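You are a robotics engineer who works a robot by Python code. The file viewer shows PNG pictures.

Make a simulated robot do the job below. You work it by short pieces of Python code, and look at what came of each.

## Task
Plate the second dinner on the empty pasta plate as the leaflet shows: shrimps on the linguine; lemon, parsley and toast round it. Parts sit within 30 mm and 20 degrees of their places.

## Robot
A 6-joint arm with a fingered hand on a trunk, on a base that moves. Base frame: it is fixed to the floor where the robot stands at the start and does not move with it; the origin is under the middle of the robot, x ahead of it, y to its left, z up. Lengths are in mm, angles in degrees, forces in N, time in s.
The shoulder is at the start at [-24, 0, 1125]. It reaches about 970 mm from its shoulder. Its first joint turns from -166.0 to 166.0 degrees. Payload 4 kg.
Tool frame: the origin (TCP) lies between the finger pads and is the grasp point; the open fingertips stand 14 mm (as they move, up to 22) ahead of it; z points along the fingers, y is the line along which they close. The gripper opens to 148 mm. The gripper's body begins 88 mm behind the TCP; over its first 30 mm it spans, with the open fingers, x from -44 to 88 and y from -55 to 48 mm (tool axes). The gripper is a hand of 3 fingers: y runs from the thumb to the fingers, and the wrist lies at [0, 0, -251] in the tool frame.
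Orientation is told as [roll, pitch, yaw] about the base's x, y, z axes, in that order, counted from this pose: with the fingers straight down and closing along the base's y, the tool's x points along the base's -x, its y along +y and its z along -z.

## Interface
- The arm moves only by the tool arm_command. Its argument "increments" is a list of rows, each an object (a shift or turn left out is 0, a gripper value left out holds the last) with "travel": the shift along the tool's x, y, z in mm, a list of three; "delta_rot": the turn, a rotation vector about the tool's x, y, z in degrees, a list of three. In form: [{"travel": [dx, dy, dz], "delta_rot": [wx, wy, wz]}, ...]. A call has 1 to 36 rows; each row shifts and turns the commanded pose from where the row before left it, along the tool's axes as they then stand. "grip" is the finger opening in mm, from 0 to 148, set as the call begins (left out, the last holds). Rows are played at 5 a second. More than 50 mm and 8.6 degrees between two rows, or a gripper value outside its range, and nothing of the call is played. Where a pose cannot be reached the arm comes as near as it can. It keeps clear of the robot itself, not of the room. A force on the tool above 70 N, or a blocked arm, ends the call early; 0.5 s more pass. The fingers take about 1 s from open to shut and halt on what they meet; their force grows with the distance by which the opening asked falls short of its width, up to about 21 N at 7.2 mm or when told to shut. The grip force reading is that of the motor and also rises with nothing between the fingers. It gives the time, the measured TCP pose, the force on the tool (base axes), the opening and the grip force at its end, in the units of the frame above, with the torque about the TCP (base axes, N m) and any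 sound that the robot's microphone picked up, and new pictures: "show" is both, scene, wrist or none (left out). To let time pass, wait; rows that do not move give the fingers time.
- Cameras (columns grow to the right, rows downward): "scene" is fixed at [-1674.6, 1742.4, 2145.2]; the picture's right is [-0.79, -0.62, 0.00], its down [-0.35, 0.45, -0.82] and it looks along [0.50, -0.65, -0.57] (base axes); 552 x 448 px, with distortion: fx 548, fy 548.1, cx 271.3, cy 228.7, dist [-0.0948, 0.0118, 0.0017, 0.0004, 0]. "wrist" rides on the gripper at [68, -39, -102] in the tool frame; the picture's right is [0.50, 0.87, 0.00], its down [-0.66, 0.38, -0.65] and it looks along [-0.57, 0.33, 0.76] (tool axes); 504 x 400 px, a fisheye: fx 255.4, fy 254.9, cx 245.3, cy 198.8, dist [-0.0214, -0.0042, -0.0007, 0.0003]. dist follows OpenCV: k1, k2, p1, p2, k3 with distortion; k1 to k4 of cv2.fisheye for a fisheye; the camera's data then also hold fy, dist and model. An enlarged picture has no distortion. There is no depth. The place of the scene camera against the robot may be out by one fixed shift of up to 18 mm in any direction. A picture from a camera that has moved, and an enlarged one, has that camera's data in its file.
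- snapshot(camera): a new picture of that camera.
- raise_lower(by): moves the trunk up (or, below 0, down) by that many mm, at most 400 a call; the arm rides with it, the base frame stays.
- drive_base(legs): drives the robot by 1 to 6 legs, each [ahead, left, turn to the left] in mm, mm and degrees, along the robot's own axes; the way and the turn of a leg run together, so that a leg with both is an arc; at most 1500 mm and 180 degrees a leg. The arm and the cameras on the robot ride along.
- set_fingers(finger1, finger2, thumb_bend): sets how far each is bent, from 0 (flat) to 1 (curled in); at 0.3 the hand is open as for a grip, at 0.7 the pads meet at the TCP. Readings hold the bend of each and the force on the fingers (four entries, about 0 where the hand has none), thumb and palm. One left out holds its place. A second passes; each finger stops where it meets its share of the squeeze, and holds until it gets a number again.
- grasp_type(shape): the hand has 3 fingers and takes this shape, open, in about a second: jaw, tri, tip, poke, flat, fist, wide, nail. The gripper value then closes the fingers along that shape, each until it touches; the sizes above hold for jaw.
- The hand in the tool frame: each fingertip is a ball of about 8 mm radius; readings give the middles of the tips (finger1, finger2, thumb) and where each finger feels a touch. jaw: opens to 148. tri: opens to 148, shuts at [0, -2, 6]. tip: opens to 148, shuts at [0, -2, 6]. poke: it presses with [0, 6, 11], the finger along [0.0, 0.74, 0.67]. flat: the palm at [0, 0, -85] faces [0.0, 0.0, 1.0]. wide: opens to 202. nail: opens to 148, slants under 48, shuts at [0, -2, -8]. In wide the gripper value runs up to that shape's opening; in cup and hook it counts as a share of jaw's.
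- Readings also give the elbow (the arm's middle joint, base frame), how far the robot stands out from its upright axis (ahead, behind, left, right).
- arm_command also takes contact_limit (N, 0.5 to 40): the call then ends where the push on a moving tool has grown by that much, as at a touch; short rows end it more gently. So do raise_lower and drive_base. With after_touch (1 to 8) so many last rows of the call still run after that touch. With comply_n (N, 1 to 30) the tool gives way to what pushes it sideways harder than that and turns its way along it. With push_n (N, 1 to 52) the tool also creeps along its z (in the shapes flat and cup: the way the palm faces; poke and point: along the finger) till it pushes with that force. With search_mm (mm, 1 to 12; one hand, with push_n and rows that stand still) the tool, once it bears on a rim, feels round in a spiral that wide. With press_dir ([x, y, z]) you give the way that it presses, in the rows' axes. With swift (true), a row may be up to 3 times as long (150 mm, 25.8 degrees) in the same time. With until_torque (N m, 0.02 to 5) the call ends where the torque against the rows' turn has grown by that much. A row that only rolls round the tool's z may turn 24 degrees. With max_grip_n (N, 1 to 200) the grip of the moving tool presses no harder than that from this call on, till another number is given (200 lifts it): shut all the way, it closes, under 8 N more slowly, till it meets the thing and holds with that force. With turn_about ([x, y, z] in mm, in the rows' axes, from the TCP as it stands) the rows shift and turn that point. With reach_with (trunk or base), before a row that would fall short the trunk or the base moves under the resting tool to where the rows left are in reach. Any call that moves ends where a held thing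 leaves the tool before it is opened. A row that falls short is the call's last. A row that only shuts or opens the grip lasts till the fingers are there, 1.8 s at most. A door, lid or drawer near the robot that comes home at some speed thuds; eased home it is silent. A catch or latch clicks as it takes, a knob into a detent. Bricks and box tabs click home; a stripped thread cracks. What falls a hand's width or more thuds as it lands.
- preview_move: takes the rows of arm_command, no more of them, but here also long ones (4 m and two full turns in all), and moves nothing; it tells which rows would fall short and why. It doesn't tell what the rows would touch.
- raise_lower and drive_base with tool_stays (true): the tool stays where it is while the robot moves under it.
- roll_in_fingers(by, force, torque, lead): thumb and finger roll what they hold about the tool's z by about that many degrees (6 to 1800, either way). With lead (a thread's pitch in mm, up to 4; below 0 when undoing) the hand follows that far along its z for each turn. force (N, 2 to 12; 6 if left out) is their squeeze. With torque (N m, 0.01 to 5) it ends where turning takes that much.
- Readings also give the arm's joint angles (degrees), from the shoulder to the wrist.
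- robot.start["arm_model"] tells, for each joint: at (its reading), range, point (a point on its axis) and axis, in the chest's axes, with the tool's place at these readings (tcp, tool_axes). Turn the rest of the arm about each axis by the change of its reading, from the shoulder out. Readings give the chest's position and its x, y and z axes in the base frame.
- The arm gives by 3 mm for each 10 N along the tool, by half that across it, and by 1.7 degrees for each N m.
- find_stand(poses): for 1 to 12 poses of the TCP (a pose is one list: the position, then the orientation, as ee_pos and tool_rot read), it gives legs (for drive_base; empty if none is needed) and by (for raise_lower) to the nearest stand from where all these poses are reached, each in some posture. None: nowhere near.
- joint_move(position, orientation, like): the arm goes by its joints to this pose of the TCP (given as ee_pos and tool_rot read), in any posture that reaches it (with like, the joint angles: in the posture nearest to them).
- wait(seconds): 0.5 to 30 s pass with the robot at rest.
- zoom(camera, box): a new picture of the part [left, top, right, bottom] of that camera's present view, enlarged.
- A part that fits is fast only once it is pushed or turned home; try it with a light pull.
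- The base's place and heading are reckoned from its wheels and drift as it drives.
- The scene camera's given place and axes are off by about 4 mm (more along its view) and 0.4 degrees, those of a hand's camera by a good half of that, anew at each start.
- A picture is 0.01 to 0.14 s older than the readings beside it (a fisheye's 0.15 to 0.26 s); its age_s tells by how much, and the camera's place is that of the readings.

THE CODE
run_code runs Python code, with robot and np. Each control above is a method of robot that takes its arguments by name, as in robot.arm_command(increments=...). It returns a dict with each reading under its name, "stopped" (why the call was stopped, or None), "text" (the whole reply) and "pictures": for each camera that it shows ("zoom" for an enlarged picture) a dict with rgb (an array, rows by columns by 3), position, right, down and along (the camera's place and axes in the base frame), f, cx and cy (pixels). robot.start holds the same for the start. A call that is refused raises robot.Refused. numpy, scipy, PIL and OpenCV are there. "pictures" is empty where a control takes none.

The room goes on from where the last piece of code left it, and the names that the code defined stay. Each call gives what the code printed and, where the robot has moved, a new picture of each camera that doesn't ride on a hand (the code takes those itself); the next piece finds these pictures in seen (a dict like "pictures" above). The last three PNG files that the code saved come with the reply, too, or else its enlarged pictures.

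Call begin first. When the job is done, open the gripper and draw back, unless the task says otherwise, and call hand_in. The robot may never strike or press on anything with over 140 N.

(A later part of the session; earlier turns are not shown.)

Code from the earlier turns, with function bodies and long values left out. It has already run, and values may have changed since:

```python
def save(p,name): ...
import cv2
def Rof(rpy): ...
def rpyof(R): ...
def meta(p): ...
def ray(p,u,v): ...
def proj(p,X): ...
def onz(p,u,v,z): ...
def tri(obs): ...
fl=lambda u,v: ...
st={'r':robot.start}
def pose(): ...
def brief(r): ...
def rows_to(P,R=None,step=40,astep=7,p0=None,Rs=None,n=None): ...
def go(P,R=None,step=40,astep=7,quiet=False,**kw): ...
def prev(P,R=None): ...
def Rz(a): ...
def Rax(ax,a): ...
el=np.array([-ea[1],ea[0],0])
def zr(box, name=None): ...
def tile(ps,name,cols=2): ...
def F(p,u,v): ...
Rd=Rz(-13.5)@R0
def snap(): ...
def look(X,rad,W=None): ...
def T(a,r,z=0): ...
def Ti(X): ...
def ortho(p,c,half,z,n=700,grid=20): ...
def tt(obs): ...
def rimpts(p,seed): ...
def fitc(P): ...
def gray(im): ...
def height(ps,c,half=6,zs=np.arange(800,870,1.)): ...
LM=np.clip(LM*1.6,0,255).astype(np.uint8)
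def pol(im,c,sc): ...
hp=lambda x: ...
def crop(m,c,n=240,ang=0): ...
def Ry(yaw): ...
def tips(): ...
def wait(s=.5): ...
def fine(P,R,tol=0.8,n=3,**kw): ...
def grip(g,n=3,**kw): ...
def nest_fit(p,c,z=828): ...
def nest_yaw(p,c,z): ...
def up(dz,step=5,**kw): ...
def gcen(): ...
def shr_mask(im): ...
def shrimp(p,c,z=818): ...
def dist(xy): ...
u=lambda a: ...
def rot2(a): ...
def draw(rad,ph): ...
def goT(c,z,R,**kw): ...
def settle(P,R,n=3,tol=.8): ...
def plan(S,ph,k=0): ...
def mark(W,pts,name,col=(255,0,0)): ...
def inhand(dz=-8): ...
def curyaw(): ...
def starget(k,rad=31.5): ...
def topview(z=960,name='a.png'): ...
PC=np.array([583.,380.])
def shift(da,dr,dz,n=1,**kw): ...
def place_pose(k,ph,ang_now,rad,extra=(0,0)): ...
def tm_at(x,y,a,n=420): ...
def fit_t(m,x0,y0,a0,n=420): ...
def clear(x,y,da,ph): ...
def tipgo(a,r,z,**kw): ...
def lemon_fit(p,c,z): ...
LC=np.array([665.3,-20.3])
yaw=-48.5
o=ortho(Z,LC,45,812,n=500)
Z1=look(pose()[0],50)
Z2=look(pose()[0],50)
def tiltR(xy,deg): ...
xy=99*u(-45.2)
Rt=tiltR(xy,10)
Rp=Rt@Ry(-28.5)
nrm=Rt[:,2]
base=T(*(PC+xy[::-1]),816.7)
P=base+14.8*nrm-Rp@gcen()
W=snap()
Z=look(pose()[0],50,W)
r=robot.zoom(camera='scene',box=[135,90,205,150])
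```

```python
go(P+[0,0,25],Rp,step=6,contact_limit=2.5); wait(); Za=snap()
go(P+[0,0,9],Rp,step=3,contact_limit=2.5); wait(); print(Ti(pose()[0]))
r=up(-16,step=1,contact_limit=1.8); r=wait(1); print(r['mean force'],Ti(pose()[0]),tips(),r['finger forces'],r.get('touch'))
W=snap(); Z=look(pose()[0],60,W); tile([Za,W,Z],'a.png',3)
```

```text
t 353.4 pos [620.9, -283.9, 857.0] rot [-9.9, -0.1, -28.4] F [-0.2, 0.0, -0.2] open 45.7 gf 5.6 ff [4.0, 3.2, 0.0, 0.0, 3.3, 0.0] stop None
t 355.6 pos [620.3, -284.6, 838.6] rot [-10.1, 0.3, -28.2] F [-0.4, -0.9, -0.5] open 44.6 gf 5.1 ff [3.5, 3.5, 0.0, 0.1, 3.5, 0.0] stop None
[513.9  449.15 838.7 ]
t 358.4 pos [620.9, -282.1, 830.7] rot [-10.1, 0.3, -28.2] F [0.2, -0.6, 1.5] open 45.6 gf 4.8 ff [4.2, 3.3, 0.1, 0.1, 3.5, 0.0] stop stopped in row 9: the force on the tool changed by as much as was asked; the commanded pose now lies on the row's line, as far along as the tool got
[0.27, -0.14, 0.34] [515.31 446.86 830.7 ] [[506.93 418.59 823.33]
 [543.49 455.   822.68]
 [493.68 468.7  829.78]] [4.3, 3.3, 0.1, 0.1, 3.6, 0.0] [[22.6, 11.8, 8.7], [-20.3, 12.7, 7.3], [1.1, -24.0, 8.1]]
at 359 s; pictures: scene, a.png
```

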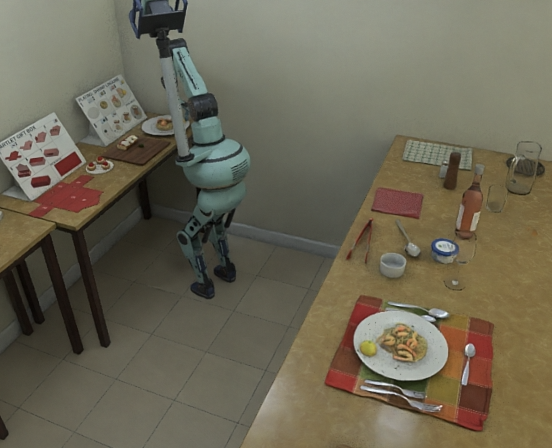

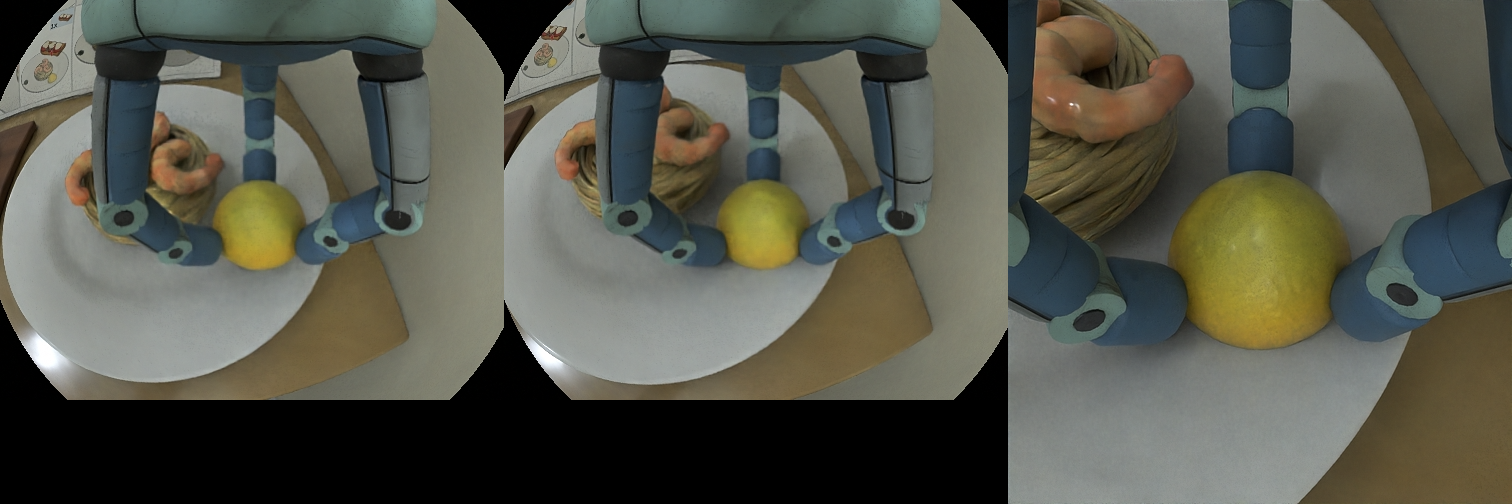

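```python
def back(d,step=3):
    n=int(np.ceil(d/step)); r=robot.arm_command(increments=[{'travel':[0,0,-d/n]}]*n); st['r']=r; brief(r)
grip(52,n=4); grip(60); Za=look(pose()[0],60)
back(20,2.5); up(70,step=12)
W,N=topview(1010); PP=look(T(*PC,820),150,W)
print(lemon_fit(PP,PC+xy[::-1],817))
tile([Za,ortho(PP,PC,150,822,n=600)],'a.png')
```

```text
t 360.8 pos [621.0, -282.1, 830.5] rot [-10.1, 0.3, -28.2] F [0.0, -0.3, 0.5] open 51.3 gf 0.0 ff [0.1, 0.0, 0.0, 0.0, 0.0, 0.0] stop None
t 361.8 pos [621.0, -282.1, 830.5] rot [-10.1, 0.3, -28.2] F [-0.5, 0.1, 0.1] open 59.8 gf 0.0 ff [0.1, 0.0, 0.0, 0.0, 0.2, 0.0] stop None
t 363.7 pos [621.4, -279.3, 852.1] rot [-10.2, 0.3, -28.2] F [-0.1, -0.4, -0.5] open 59.8 gf 0.2 ff [0.1, 0.0, 0.0, 0.0, 0.0, 0.1] stop None
t 365.3 pos [620.3, -277.7, 922.6] rot [-10.2, 0.3, -28.2] F [0.4, 0.2, -0.5] open 59.8 gf 0.1 ff [0.0, 0.1, 0.0, 0.0, 0.0, 0.1] stop None
t 368.3 pos [687.6, -195.7, 1009.7] rot [-16.0, 25.8, -17.4] F [-0.1, -0.3, 0.2] open 146.6 gf 0.0 ff [0.0, 0.1, 0.2, 0.1, 0.1, 0.0] stop None
(array([515.04, 447.42]), np.float64(24.158551137279392), np.float64(0.48383006178674987))
at 369 s; pictures: scene, a.png
```

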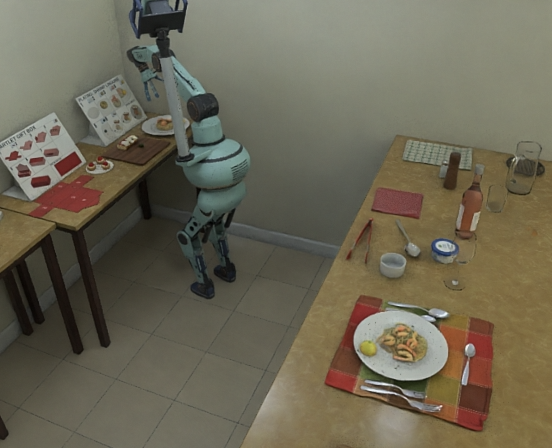

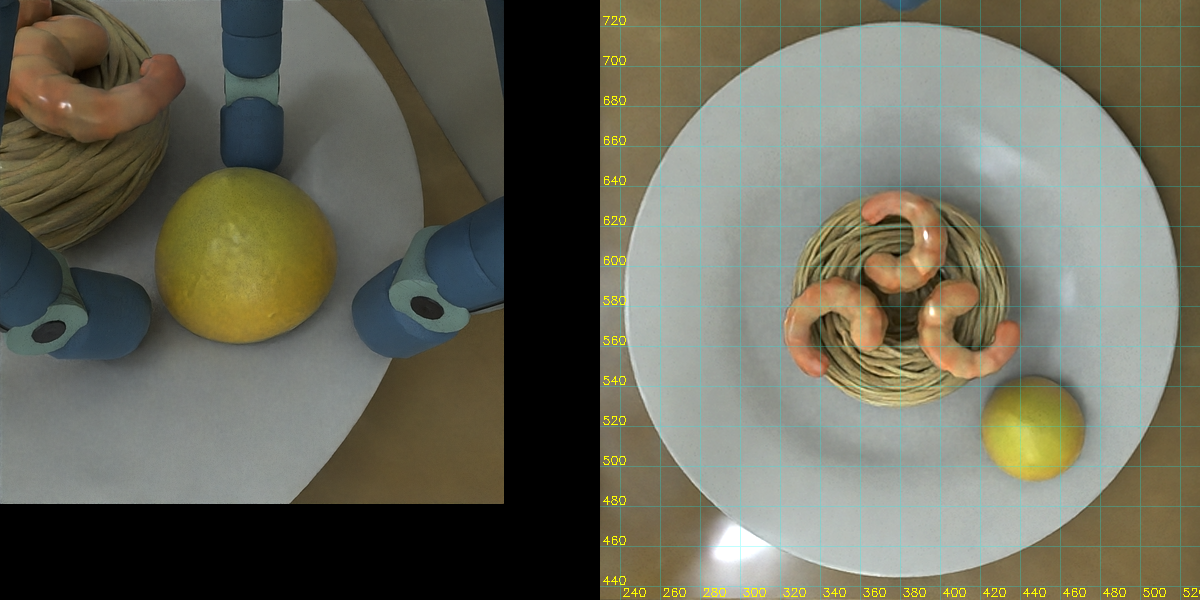

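```python
def sideR(phi,tilt):
    d=T(np.sin(np.radians(phi)),np.cos(np.radians(phi))); return Rax(np.cross([0,0,1],d),-tilt)@Ry(phi-103.5)
Rs=sideR(45,28)
go(T(470,365,960),Ry(-58.5)); prev(T(425,357,900),Rs); go(T(425,357,900),Rs,step=15,astep=5); wait()
W=snap(); Z=look(T(515,447,828),50,W)
def vplane(p,c,phi,half,n=600):
    d=T(np.sin(np.radians(phi-90)),np.cos(np.radians(phi-90))); s=2*half/n
    jj,ii=np.meshgrid(np.arange(n),np.arange(n))
    X=np.array(c)+((jj+.5)*s-half)[...,None]*d+(half-(ii+.5)*s)[...,None]*np.array([0,0,1.])
    uv=proj(p,X.reshape(-1,3)).reshape(n,n,2).astype(np.float32)
    return cv2.remap(p['rgb'],uv[...,0],uv[...,1],cv2.INTER_CUBIC)
tile([W,Z,vplane(Z,T(516,446,828),45,45)],'a.png',3); print(Ti(W['position']))
```

```text
t 371.0 pos [553.9, -216.1, 959.0] rot [0.1, -0.1, -58.6] F [0.0, -0.4, 1.0] open 146.6 gf 0.2 ff [0.0, 0.1, 0.1, 0.1, 0.0, 0.0] stop None
would fall short: row 2 (row 2: the arm can't take that pose from this posture; short by 24.0 mm and 9.0 degrees; another posture of the arm reaches the last pose; with reach_with the robot looks for a place from which the rows are in reach)
fingertips at the last pose, as now bent (base frame): [[514.0, -144.0, 875.0], [576.0, -258.0, 933.0], [446.0, -268.0, 876.0]]
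t 372.2 pos [522.7, -221.0, 918.9] rot [10.4, -17.1, -60.1] F [-0.2, 0.0, 0.3] open 146.6 gf 0.0 ff [0.0, 0.0, 0.0, 0.0, 0.0, 0.0] stop None
[362.35 281.92 987.  ]
at 373 s; pictures: scene, a.png
```

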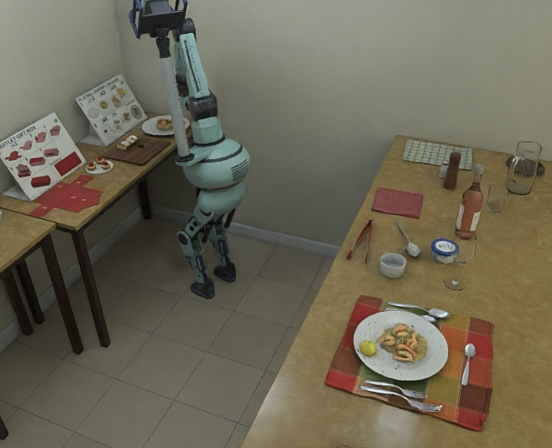

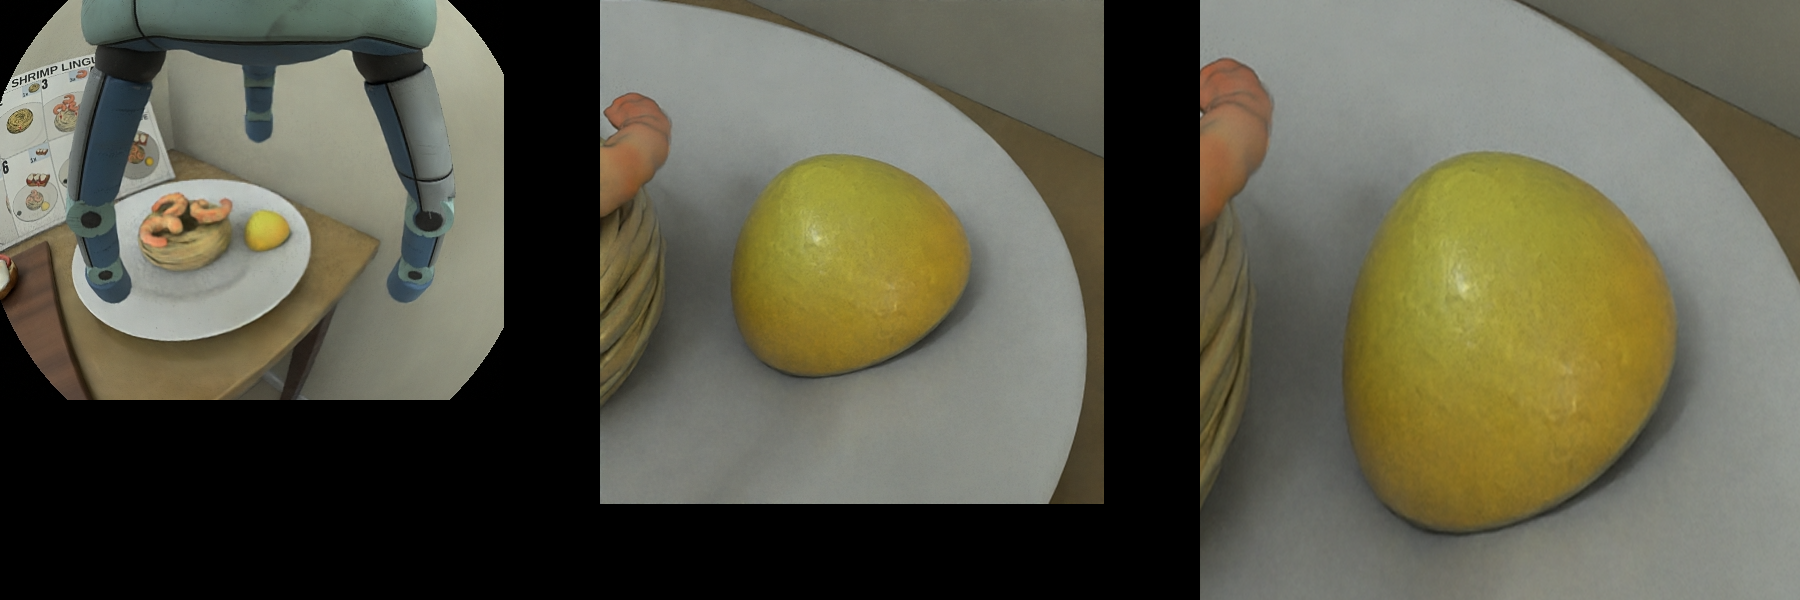

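```python
go(T(480,390,950),Ry(-45),step=15); grip(66)
xy=96*u(-45); Rt=tiltR(xy,16); Rp=Rt@Ry(-28.5); nrm=Rt[:,2]
P=T(*(PC+xy[::-1]),817)+15*nrm; print(Ti(P))
go(P+[0,0,80],Rp,step=15,astep=4); go(P+40*nrm*[0,0,1],Rp,step=8); wait(); settle(P+40*nrm*[0,0,1],Rp)
Wa=snap()
go(P+[0,0,12],Rp,step=4,contact_limit=2); wait(); print(tips())
W=snap(); Z=look(pose()[0]-12*nrm,65,W); tile([Wa,W,Z],'a.png',3)
```

```text
t 374.0 pos [571.3, -237.4, 948.5] rot [-0.1, 0.0, -44.9] F [0.0, -0.5, 0.0] open 146.6 gf 0.1 ff [0.0, 0.0, 0.1, 0.0, 0.1, 0.0] stop None
t 376.3 pos [571.0, -237.1, 948.5] rot [0.0, -0.2, -45.0] F [-0.4, 0.4, 0.5] open 65.9 gf 0.0 ff [0.0, 0.0, 0.0, 0.0, 0.0, 0.0] stop None
[518.04 444.96 831.42]
t 378.1 pos [622.7, -278.1, 909.8] rot [-16.0, 0.0, -28.2] F [0.0, 0.1, -0.2] open 65.9 gf 0.1 ff [0.0, 0.0, 0.1, 0.0, 0.0, 0.1] stop None
t 379.5 pos [622.4, -280.0, 870.6] rot [-16.0, 0.2, -28.8] F [-0.1, 0.2, 0.4] open 65.9 gf 0.1 ff [0.0, 0.0, 0.0, 0.0, 0.0, 0.0] stop None
settled [517.87 445.95 870.8 ] [-16.1, -0.2, -28.7] None
t 383.9 pos [623.5, -280.2, 842.2] rot [-16.1, -0.1, -28.7] F [0.4, 0.3, -0.5] open 65.9 gf 0.0 ff [0.0, 0.0, 0.0, 0.0, 0.0, 0.1] stop None
[[506.51 408.45 830.38]
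 [556.38 458.   831.53]
 [488.94 474.43 848.35]]
at 384 s; pictures: scene, a.png
```

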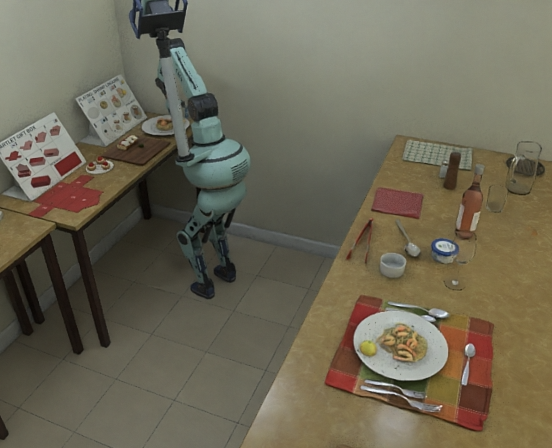

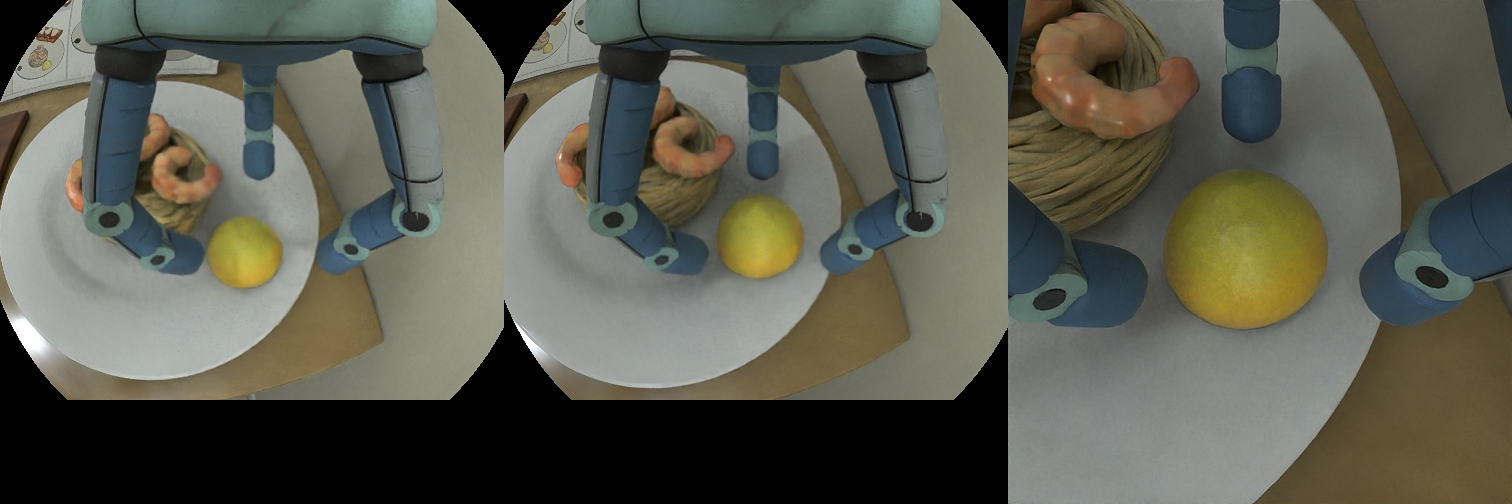

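```python
r=up(-11.5,step=1,contact_limit=1.8); r=wait(); print(tips(),r['finger forces'])
Za=look(pose()[0],55)
r=grip(30,n=9,max_grip_n=5); print(r['fingertips'],r.get('touch'))
Z1=look(pose()[0],55)
up(5,step=1.5); r=wait(1.5); brief(r); print(r['mean force'],r['fingertips'],r.get('touch'))
Z2=look(pose()[0],55); tile([Za,Z1,Z2],'a.png',3)
```

```text
t 387.2 pos [624.3, -279.9, 831.1] rot [-15.9, 0.1, -28.3] F [-0.3, 0.0, 0.2] open 65.9 gf 0.1 ff [0.0, 0.1, 0.1, 0.0, 0.0, 0.0] stop None
[[506.77 408.41 819.22]
 [556.98 457.62 820.01]
 [489.68 474.62 836.81]] [0.0, 0.0, 0.1, 0.1, 0.0, 0.0]
t 390.0 pos [624.3, -279.9, 831.1] rot [-15.9, 0.1, -28.3] F [-0.7, 1.2, 0.1] open 45.1 gf 5.6 ff [4.2, 3.4, 0.0, 0.1, 4.1, 0.1] stop None
[[26.5, 15.2, 6.9], [-25.8, 14.9, 6.0], [0.2, -30.1, 6.1]] [[21.1, 12.2, 8.0], [-20.3, 11.7, 8.3], [1.3, -23.5, 6.9]]
t 391.2 pos [624.1, -279.5, 835.3] rot [-15.9, 0.1, -28.3] F [-0.5, -0.2, 0.3] open 45.3 gf 5.6 ff [4.6, 3.2, 0.0, 0.0, 4.4, 0.1] stop None
t 392.7 pos [624.2, -279.6, 835.4] rot [-15.9, 0.1, -28.3] F [-0.7, -0.4, -0.4] open 45.3 gf 4.8 ff [4.6, 3.2, 0.0, 0.0, 4.5, 0.1] stop None
[0.03, 0.04, -0.34] [[26.5, 15.2, 6.9], [-25.8, 14.9, 6.0], [0.2, -30.1, 6.1]] [[21.0, 11.8, 7.9], [-20.6, 11.6, 8.3], [1.4, -24.0, 7.0]]
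at 393 s; pictures: scene, a.png
```

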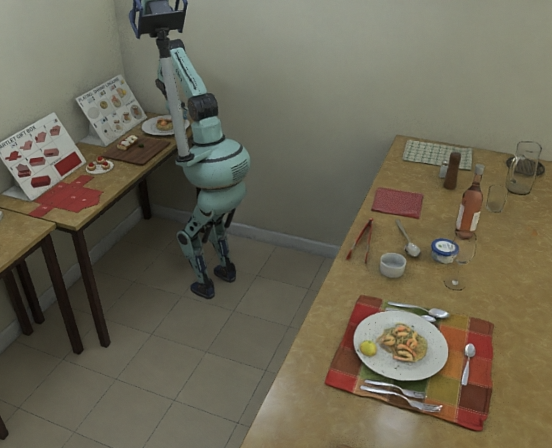

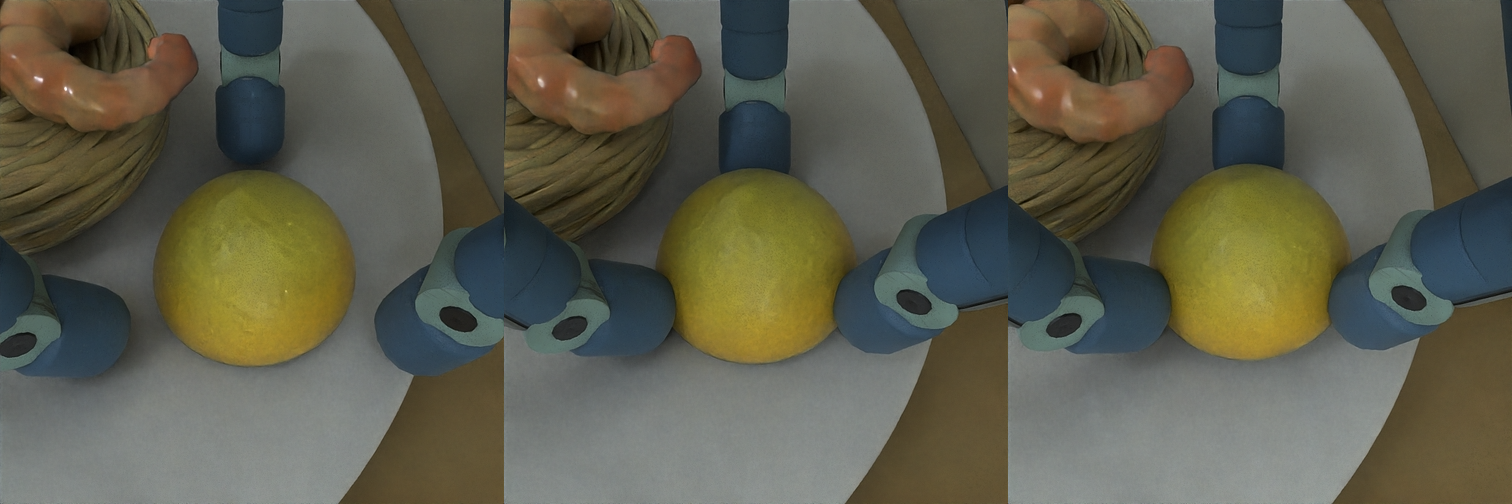

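```python
xy=106*u(-45); Rt=tiltR(xy,7.5); Rp=Rt@Ry(-28.5); nrm=Rt[:,2]
P=T(*(PC+xy[::-1]),818)+15*tiltR(xy,10)[:,2]
up(5,step=2.5); go(P+[0,0,8],Rp,step=3,astep=2); wait(); settle(P+[0,0,8],Rp)
r=up(-14,step=1,contact_limit=1.8); r=wait(1); print(r['mean force'],Ti(pose()[0]),r['finger forces'],r.get('touch'))
Z1=look(pose()[0],55)
grip(52,n=4); grip(60); wait(1); Z2=look(pose()[0],55)
back(20,2.5); up(60,step=12)
go(T(470,365,950),Ry(-58.5),step=20); grip(148); Rs=sideR(45,18); go(T(435,367,922),Rs,step=15,astep=5); wait()
W=snap(); Z=look(T(508,455,828),50,W)
tile([Z1,Z2,Z,vplane(Z,T(508,455,828),45,45,504)],'a.png',2); print(Ti(W['position']))
```

```text
t 393.4 pos [623.4, -279.4, 841.5] rot [-15.9, 0.1, -28.3] F [1.0, -0.6, -0.9] open 45.3 gf 5.2 ff [4.6, 3.1, 0.1, 0.0, 4.5, 0.0] stop None
t 394.9 pos [618.7, -288.9, 840.9] rot [-7.5, 0.0, -28.7] F [0.1, -0.1, -0.7] open 45.3 gf 5.2 ff [4.5, 3.2, 0.1, 0.0, 4.5, 0.0] stop None
settled [510.53 451.7  839.6 ] [-7.6, -0.1, -28.6] None
t 399.5 pos [617.0, -288.8, 832.7] rot [-7.6, -0.1, -28.6] F [0.0, 1.1, 0.5] open 44.7 gf 4.8 ff [4.4, 3.2, 0.1, 0.0, 4.5, 0.1] stop stopped in row 9: the force on the tool changed by as much as was asked; the commanded pose now lies on the row's line, as far along as the tool got
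[0.11, 0.27, 0.2] [509.57 452.14 832.6 ] [4.3, 3.4, 0.0, 0.0, 4.6, 0.1] [[21.2, 11.5, 7.6], [-19.9, 11.8, 8.0], [0.3, -24.4, 7.0]]
t 401.8 pos [616.9, -288.9, 832.4] rot [-7.6, -0.1, -28.6] F [-0.5, 0.1, -0.1] open 51.4 gf 0.1 ff [0.1, 0.0, 0.0, 0.0, 0.0, 0.0] stop None
t 402.8 pos [616.9, -288.9, 832.5] rot [-7.6, -0.1, -28.6] F [-0.2, 0.5, -0.2] open 59.9 gf 0.1 ff [0.0, 0.0, 0.0, 0.0, 0.0, 0.0] stop None
t 405.7 pos [618.5, -284.7, 853.5] rot [-7.6, -0.1, -28.6] F [1.0, -0.5, -0.3] open 60.2 gf 0.0 ff [0.0, 0.0, 0.0, 0.1, 0.1, 0.1] stop None
t 407.2 pos [616.4, -287.7, 914.3] rot [-7.6, -0.1, -28.6] F [0.5, 1.3, -1.1] open 60.2 gf 0.0 ff [0.0, 0.1, 0.1, 0.0, 0.0, 0.0] stop None
t 408.7 pos [555.7, -215.9, 950.3] rot [0.0, 0.0, -58.5] F [-0.2, 0.1, -0.2] open 60.2 gf 0.0 ff [0.0, 0.1, 0.0, 0.0, 0.1, 0.1] stop None
t 410.3 pos [556.0, -216.2, 949.9] rot [0.0, 0.1, -58.4] F [1.1, -0.6, 0.1] open 147.2 gf 0.1 ff [0.0, 0.0, 0.0, 0.0, 0.0, 0.0] stop None
t 411.6 pos [520.6, -228.4, 921.7] rot [9.2, -15.6, -59.5] F [0.6, 0.3, -0.4] open 147.2 gf 0.0 ff [0.0, 0.1, 0.1, 0.0, 0.1, 0.1] stop None
[358.98 290.83 994.9 ]
at 412 s; pictures: scene, a.png
```

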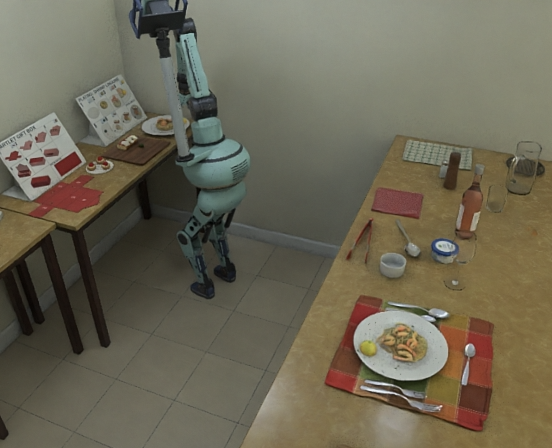

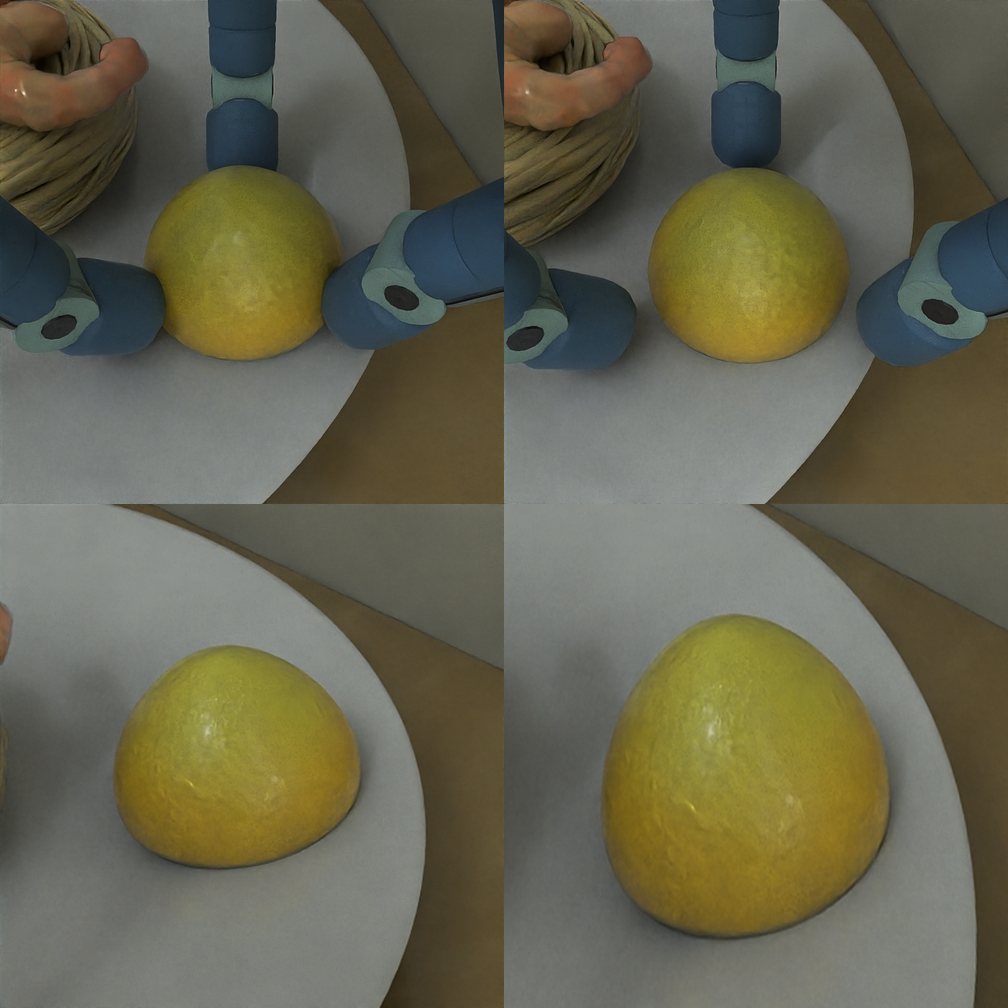

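```python
go(T(500,350,950),Rd,step=20)
go(T(590,100,930),Rax(el,32)@Rd); wait()
W14=snap(); PA=look(T(570,100,820),28,W14); print(Ti(W14['position']))
go(T(560,50,900),Ry(-90),step=20); wait()
W15=snap(); PB=look(T(570,100,820),28,W15); print(Ti(W15['position']))
lp=LM[450+61*3-90:450+61*3+90,450-100*3-90:450-100*3+90]
tile([ortho(PA,(572,98),30,820,n=540,grid=10),cv2.resize(lp,(540,540),interpolation=cv2.INTER_CUBIC),PA,PB],'a.png')
```

```text
t 413.9 pos [579.2, -193.8, 949.3] rot [-0.1, 0.2, -13.5] F [-0.7, 0.1, -0.1] open 147.2 gf 0.0 ff [0.1, 0.0, 0.1, 0.0, 0.0, 0.0] stop None
t 415.8 pos [595.9, 74.0, 933.9] rot [-17.3, 27.2, -17.6] F [0.1, 0.1, -0.9] open 147.2 gf 0.1 ff [0.1, 0.1, 0.0, 0.0, 0.0, 0.0] stop None
[ 579.05   97.16 1063.3 ]
t 419.0 pos [549.5, 110.3, 898.1] rot [-0.3, 0.2, -90.0] F [0.5, 0.3, 1.1] open 147.2 gf 0.1 ff [0.0, 0.0, 0.0, 0.1, 0.0, 0.0] stop None
[ 541.46  -27.34 1002.2 ]
at 420 s; pictures: scene, a.png
```

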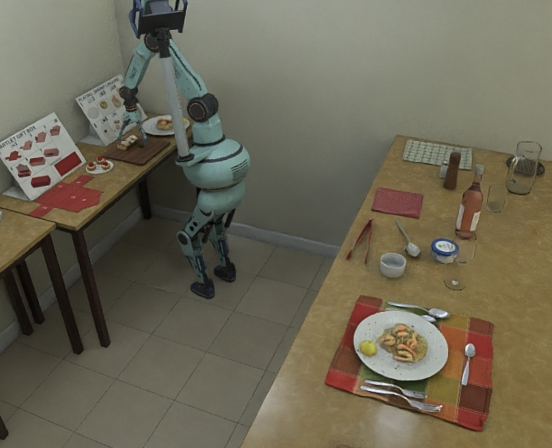

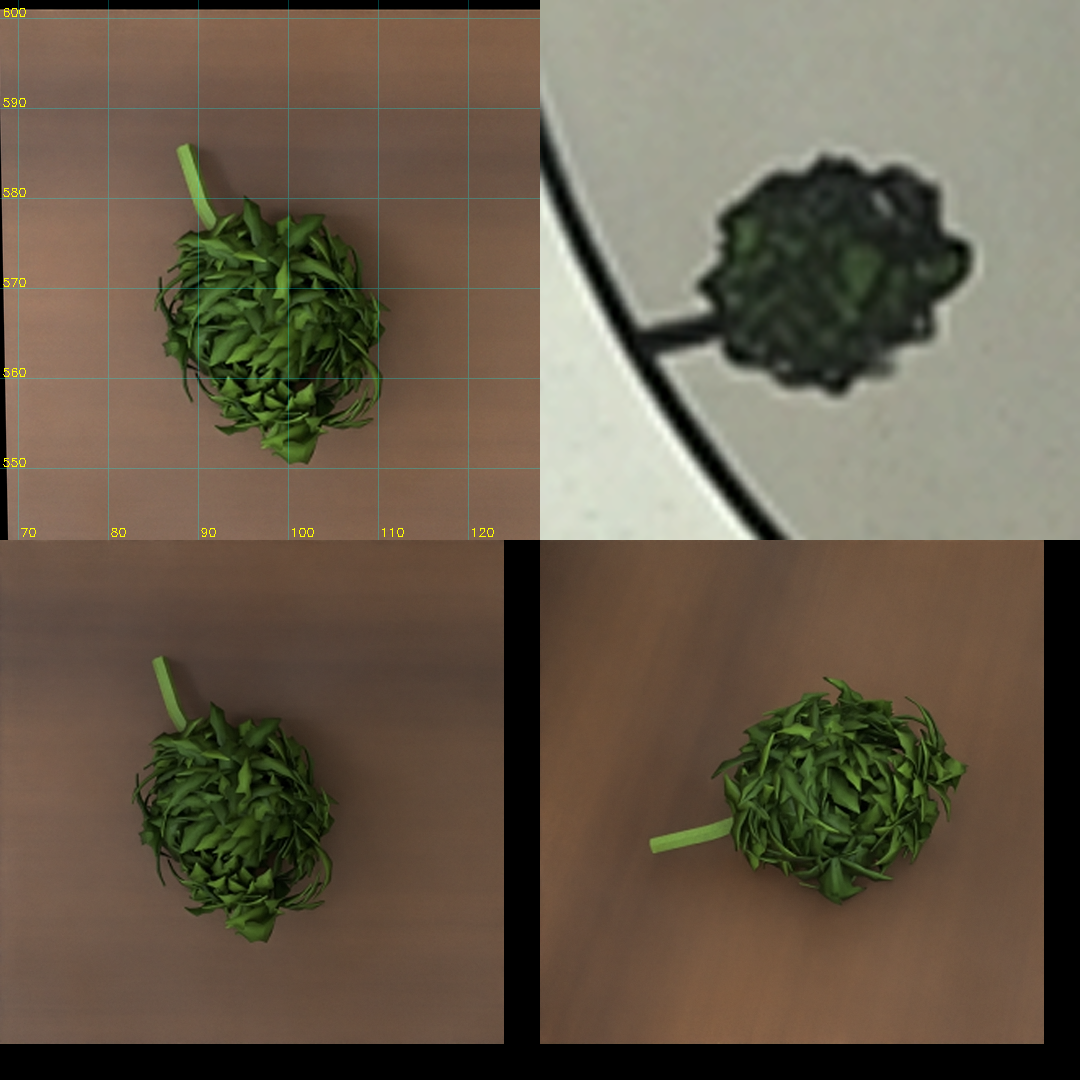

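```python
g=np.array([565.8,99.]); yaw=-73.5
grip(44); goT(g,895,Ry(yaw),step=20); goT(g,862,Ry(yaw),step=8); wait(); settle(T(*g,862),Ry(yaw))
W=snap(); Z=look(T(*g,820),35,W); o=ortho(Z,g,30,822,n=500,grid=10)
tile([W,Z,o],'a.png',3)
```

```text
t 422.3 pos [549.6, 110.0, 898.1] rot [-0.4, 0.1, -89.8] F [0.0, 0.9, -0.1] open 42.1 gf 0.1 ff [0.0, 0.0, 0.0, 0.0, 0.2, 0.1] stop None
t 423.4 pos [572.5, 65.4, 894.3] rot [0.5, -0.1, -73.5] F [-0.1, -1.5, 0.0] open 42.2 gf 0.1 ff [0.0, 0.0, 0.1, 0.0, 0.0, 0.0] stop None
t 424.7 pos [569.7, 65.4, 863.6] rot [-0.3, 0.1, -73.7] F [0.0, 0.7, 1.0] open 42.2 gf 0.2 ff [0.0, 0.1, 0.0, 0.1, 0.0, 0.0] stop None
settled [564.58  98.82 863.1 ] [0.1, 0.2, -73.6] None
at 427 s; pictures: scene, a.png
```

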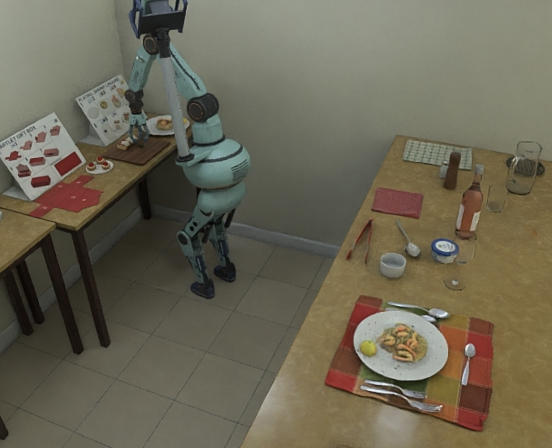

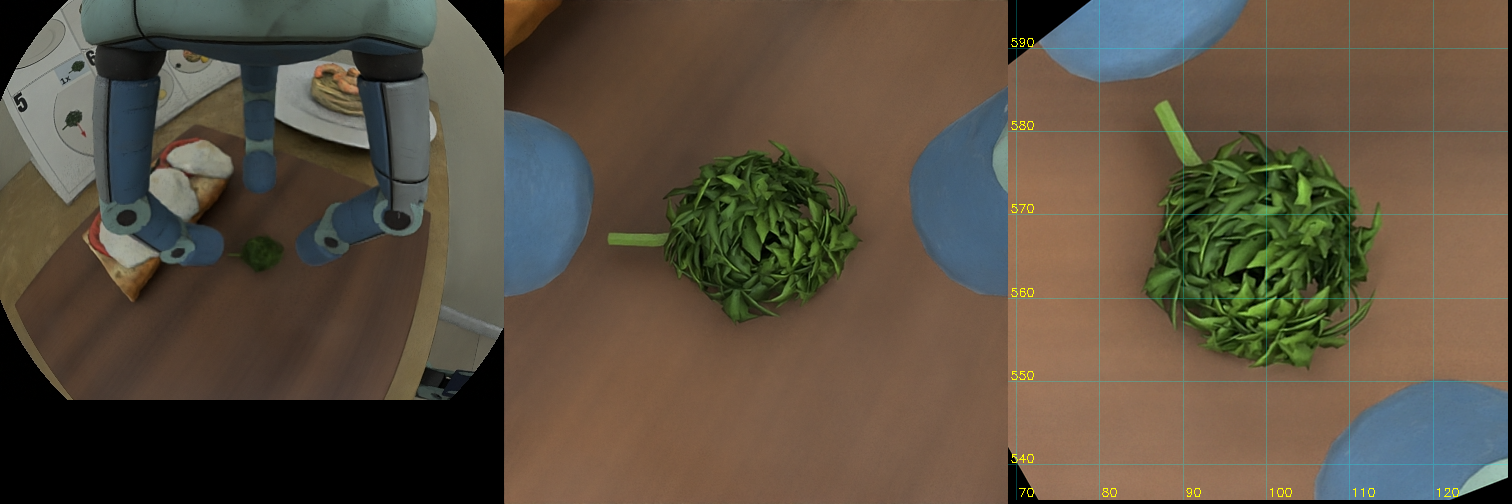

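```python
shift(0.5,0.3,-28,n=8,contact_limit=2.5); wait()
r=up(-13,step=1,contact_limit=1.8); r=wait(1); print(r['mean force'],tips(),r['finger forces'])
shift(0,0,0.8); Za=look(pose()[0]+[0,0,-5],35)
r=grip(8,n=10,max_grip_n=2.5); print(r['fingertips'],r.get('touch'))
zg=pose()[0][2]; Z1=look(pose()[0]+[0,0,-5],35)
up(8,step=2); r=wait(2); brief(r); print(r['fingertips'],r.get('touch'))
Z2=look(pose()[0]+[0,0,-5],35); tile([Za,Z1,Z2],'a.png',3)
```

```text
t 429.1 pos [570.8, 65.8, 835.6] rot [0.1, 0.2, -73.6] F [-0.1, 0.5, -0.8] open 42.2 gf 0.0 ff [0.1, 0.0, 0.1, 0.0, 0.0, 0.0] stop None
t 431.9 pos [571.3, 67.1, 826.4] rot [0.1, 0.2, -73.6] F [-0.2, 0.2, -0.8] open 42.1 gf 0.1 ff [0.0, 0.0, 0.0, 0.0, 0.1, 0.1] stop stopped in row 9: the force on the tool changed by as much as was asked; the commanded pose now lies on the row's line, as far along as the tool got
[0.15, 0.01, 0.1] [[581.82  71.73 820.52]
 [582.22 124.23 820.83]
 [536.97  97.55 820.75]] [0.0, 0.0, 0.1, 0.0, 0.1, 0.1]
t 433.6 pos [569.3, 66.5, 827.4] rot [0.1, 0.2, -73.6] F [-0.5, -0.6, 0.1] open 42.1 gf 0.0 ff [0.0, 0.0, 0.0, 0.0, 0.0, 0.0] stop None
t 436.1 pos [569.7, 66.8, 827.0] rot [0.1, 0.2, -73.6] F [0.3, 0.6, 0.7] open 26.9 gf 3.0 ff [2.0, 1.6, 0.0, 0.0, 2.2, 0.0] stop None
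[[18.6, 11.2, 6.4], [-18.8, 10.2, 4.7], [-0.6, -21.2, 6.3]] [[13.8, 6.4, 9.8], [-14.8, 6.7, 8.1], [-0.3, -15.2, 7.9]]
t 437.2 pos [569.6, 65.0, 836.4] rot [0.1, 0.2, -73.6] F [0.2, 0.4, -0.4] open 25.8 gf 2.7 ff [1.7, 1.5, 0.1, 0.0, 2.0, 0.0] stop None
t 439.2 pos [569.6, 65.0, 836.2] rot [0.1, 0.2, -73.6] F [-0.5, -0.1, 0.4] open 26.7 gf 2.4 ff [1.8, 1.9, 0.1, 0.0, 2.2, 0.1] stop None
[[18.6, 11.2, 6.4], [-19.1, 11.8, 5.8], [-0.6, -21.2, 6.3]] [[14.1, 7.1, 8.7], [-14.6, 7.1, 7.4], [0.3, -15.0, 9.6]]
at 439 s; pictures: scene, a.png
```

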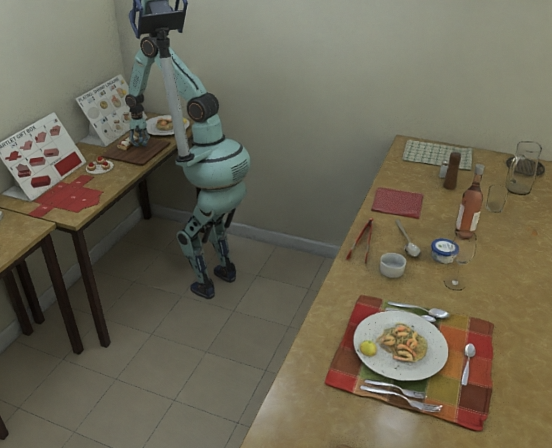

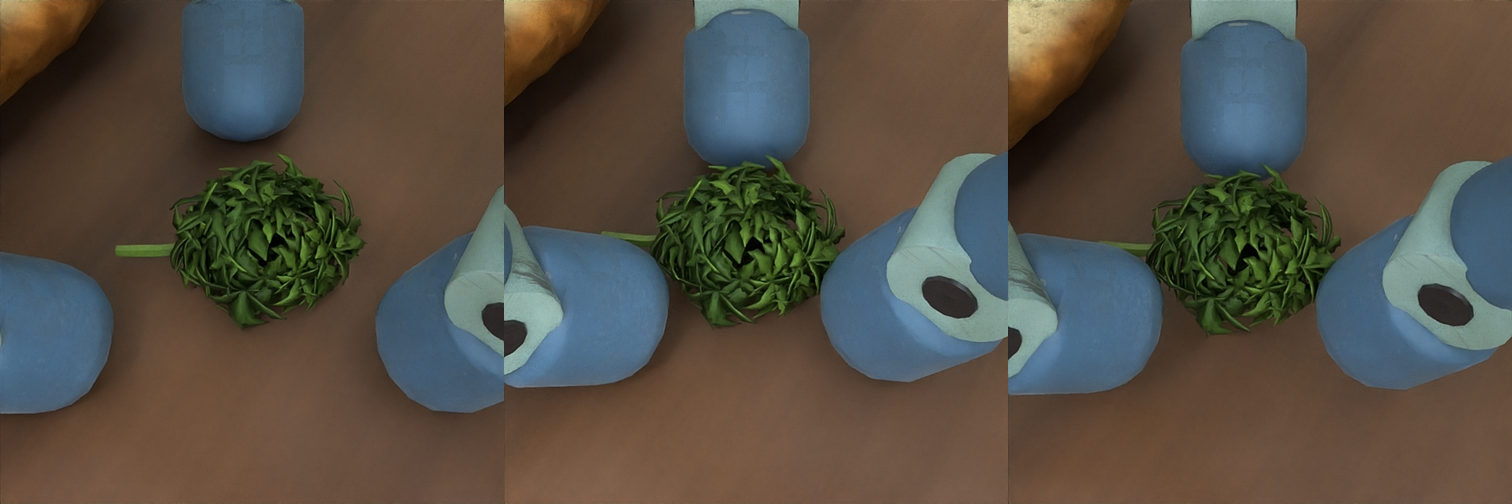

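```python
xy=np.array([-96.,-60.]); Rt=tiltR(xy,9); Rp=Rt@Ry(yaw+90); nrm=Rt[:,2]
P=T(*(PC+xy[::-1]),818.9)+14.5*nrm; print(Ti(P))
up(45,step=8); print(st['r']['finger forces'])
go(P+[0,0,50],Rp,step=15,astep=5); wait(); go(P+[0,0,10],Rp,step=5,contact_limit=2); wait(); settle(P+[0,0,10],Rp)
W=snap(); Za=look(pose()[0]+[0,0,-5],35)
r=up(-15,step=1,contact_limit=1.8); r=wait(1); print(r['mean force'],Ti(pose()[0]),r['finger forces'],r.get('touch'))
Z1=look(pose()[0]+[0,0,-5],35); tile([W,Za,Z1],'a.png',3)
```

```text
[524.2  285.92 833.22]
t 440.9 pos [570.5, 67.0, 881.4] rot [0.1, 0.2, -73.6] F [0.3, 0.1, 0.6] open 26.7 gf 2.2 ff [1.7, 1.7, 0.0, 0.0, 2.0, 0.0] stop None
[1.7, 1.7, 0.0, 0.0, 2.0, 0.0]
t 445.1 pos [584.5, -127.2, 884.5] rot [7.6, 4.8, 16.8] F [0.2, 1.2, -0.2] open 28.4 gf 2.7 ff [2.0, 1.4, 0.0, 0.0, 2.6, 0.0] stop None
t 447.8 pos [583.8, -123.6, 841.5] rot [7.7, 4.5, 16.8] F [0.4, -0.7, -1.1] open 28.6 gf 2.2 ff [1.6, 1.4, 0.1, 0.1, 2.1, 0.0] stop None
settled [523.68 285.49 842.8 ] [7.7, 4.5, 16.8] None
t 451.7 pos [584.6, -125.6, 833.1] rot [7.7, 4.5, 16.8] F [-0.1, -0.1, 1.4] open 28.6 gf 2.6 ff [1.9, 2.1, 0.0, 0.0, 2.3, 0.0] stop stopped in row 12: the force on the tool changed by as much as was asked; the commanded pose now lies on the row's line, as far along as the tool got
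[-0.02, -0.04, 1.23] [524.95 286.49 833.1 ] [2.0, 2.0, 0.0, 0.1, 2.3, 0.1] [[13.4, 6.9, 7.9], [-15.1, 7.0, 8.3], [-0.1, -14.8, 7.8]]
at 453 s; pictures: scene, a.png
```

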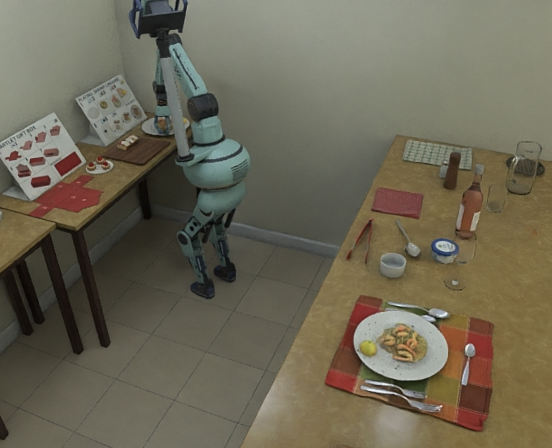

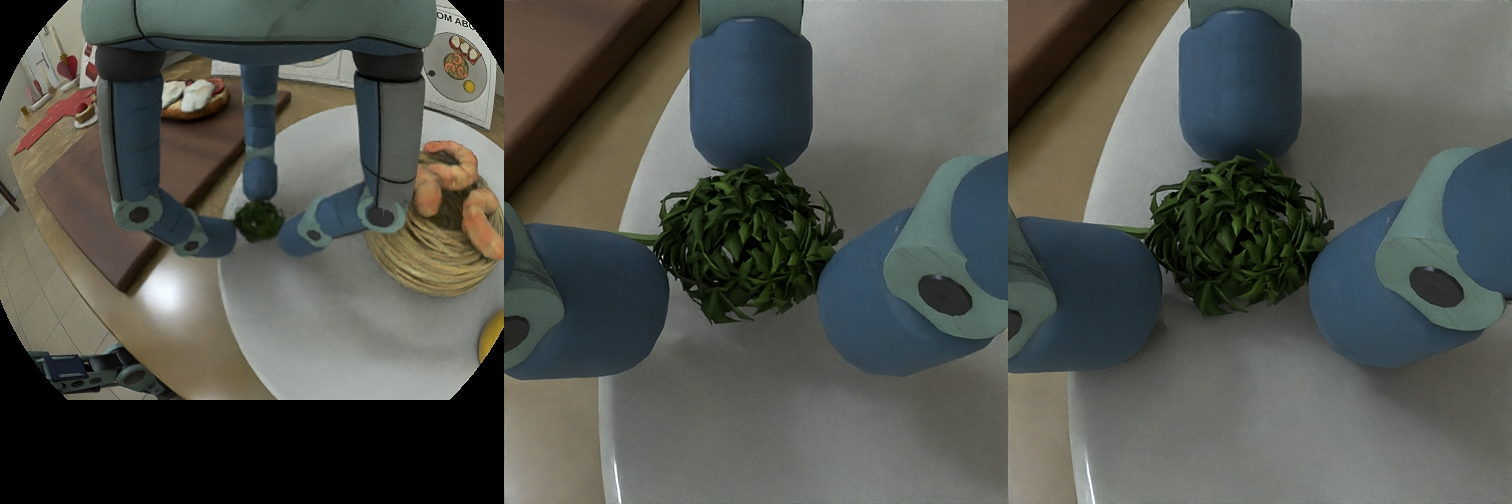

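```python
grip(34,n=4); grip(40); wait(1); Z1=look(pose()[0]+[0,0,-5],35)
back(20,2.5); up(60,step=12)
go(T(545,288,945),Rax(el,30)@Rd,step=20); grip(148); wait()
W=snap(); PA2=look(T(523,284,826),30,W); print(Ti(W['position']))
tile([Z1,ortho(PA2,PC+[-61,-100],30,826,n=540,grid=10),cv2.resize(lp,(540,540),interpolation=cv2.INTER_CUBIC)],'a.png',3)
```

```text
t 454.1 pos [584.8, -125.6, 832.8] rot [7.7, 4.5, 16.8] F [0.1, -0.2, 1.1] open 32.4 gf 0.1 ff [0.4, 0.0, 0.1, 0.1, 0.0, 0.1] stop None
t 455.1 pos [584.7, -125.6, 832.8] rot [7.7, 4.5, 16.8] F [1.1, -0.2, 1.3] open 38.3 gf 0.1 ff [0.2, 0.2, 0.1, 0.0, 0.0, 0.0] stop None
t 458.0 pos [585.3, -126.1, 852.6] rot [7.7, 4.5, 16.8] F [0.3, -0.1, -0.2] open 41.2 gf 0.2 ff [0.1, 0.1, 0.0, 0.1, 0.1, 0.1] stop None
t 459.4 pos [586.2, -126.3, 913.9] rot [7.7, 4.5, 16.8] F [0.9, -0.2, 0.0] open 41.2 gf 0.1 ff [0.1, 0.0, 0.1, 0.0, 0.1, 0.1] stop None
t 461.1 pos [605.5, -120.8, 943.3] rot [-16.3, 25.8, -17.4] F [-0.7, 0.3, -0.2] open 41.2 gf 0.1 ff [0.1, 0.0, 0.1, 0.1, 0.0, 0.0] stop None
t 462.6 pos [605.3, -120.9, 943.0] rot [-16.2, 25.9, -17.3] F [-0.7, -0.2, -0.3] open 147.6 gf 0.0 ff [0.0, 0.0, 0.0, 0.0, 0.0, 0.0] stop None
[ 529.21  287.96 1071.9 ]
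at 463 s; pictures: scene, a.png
```

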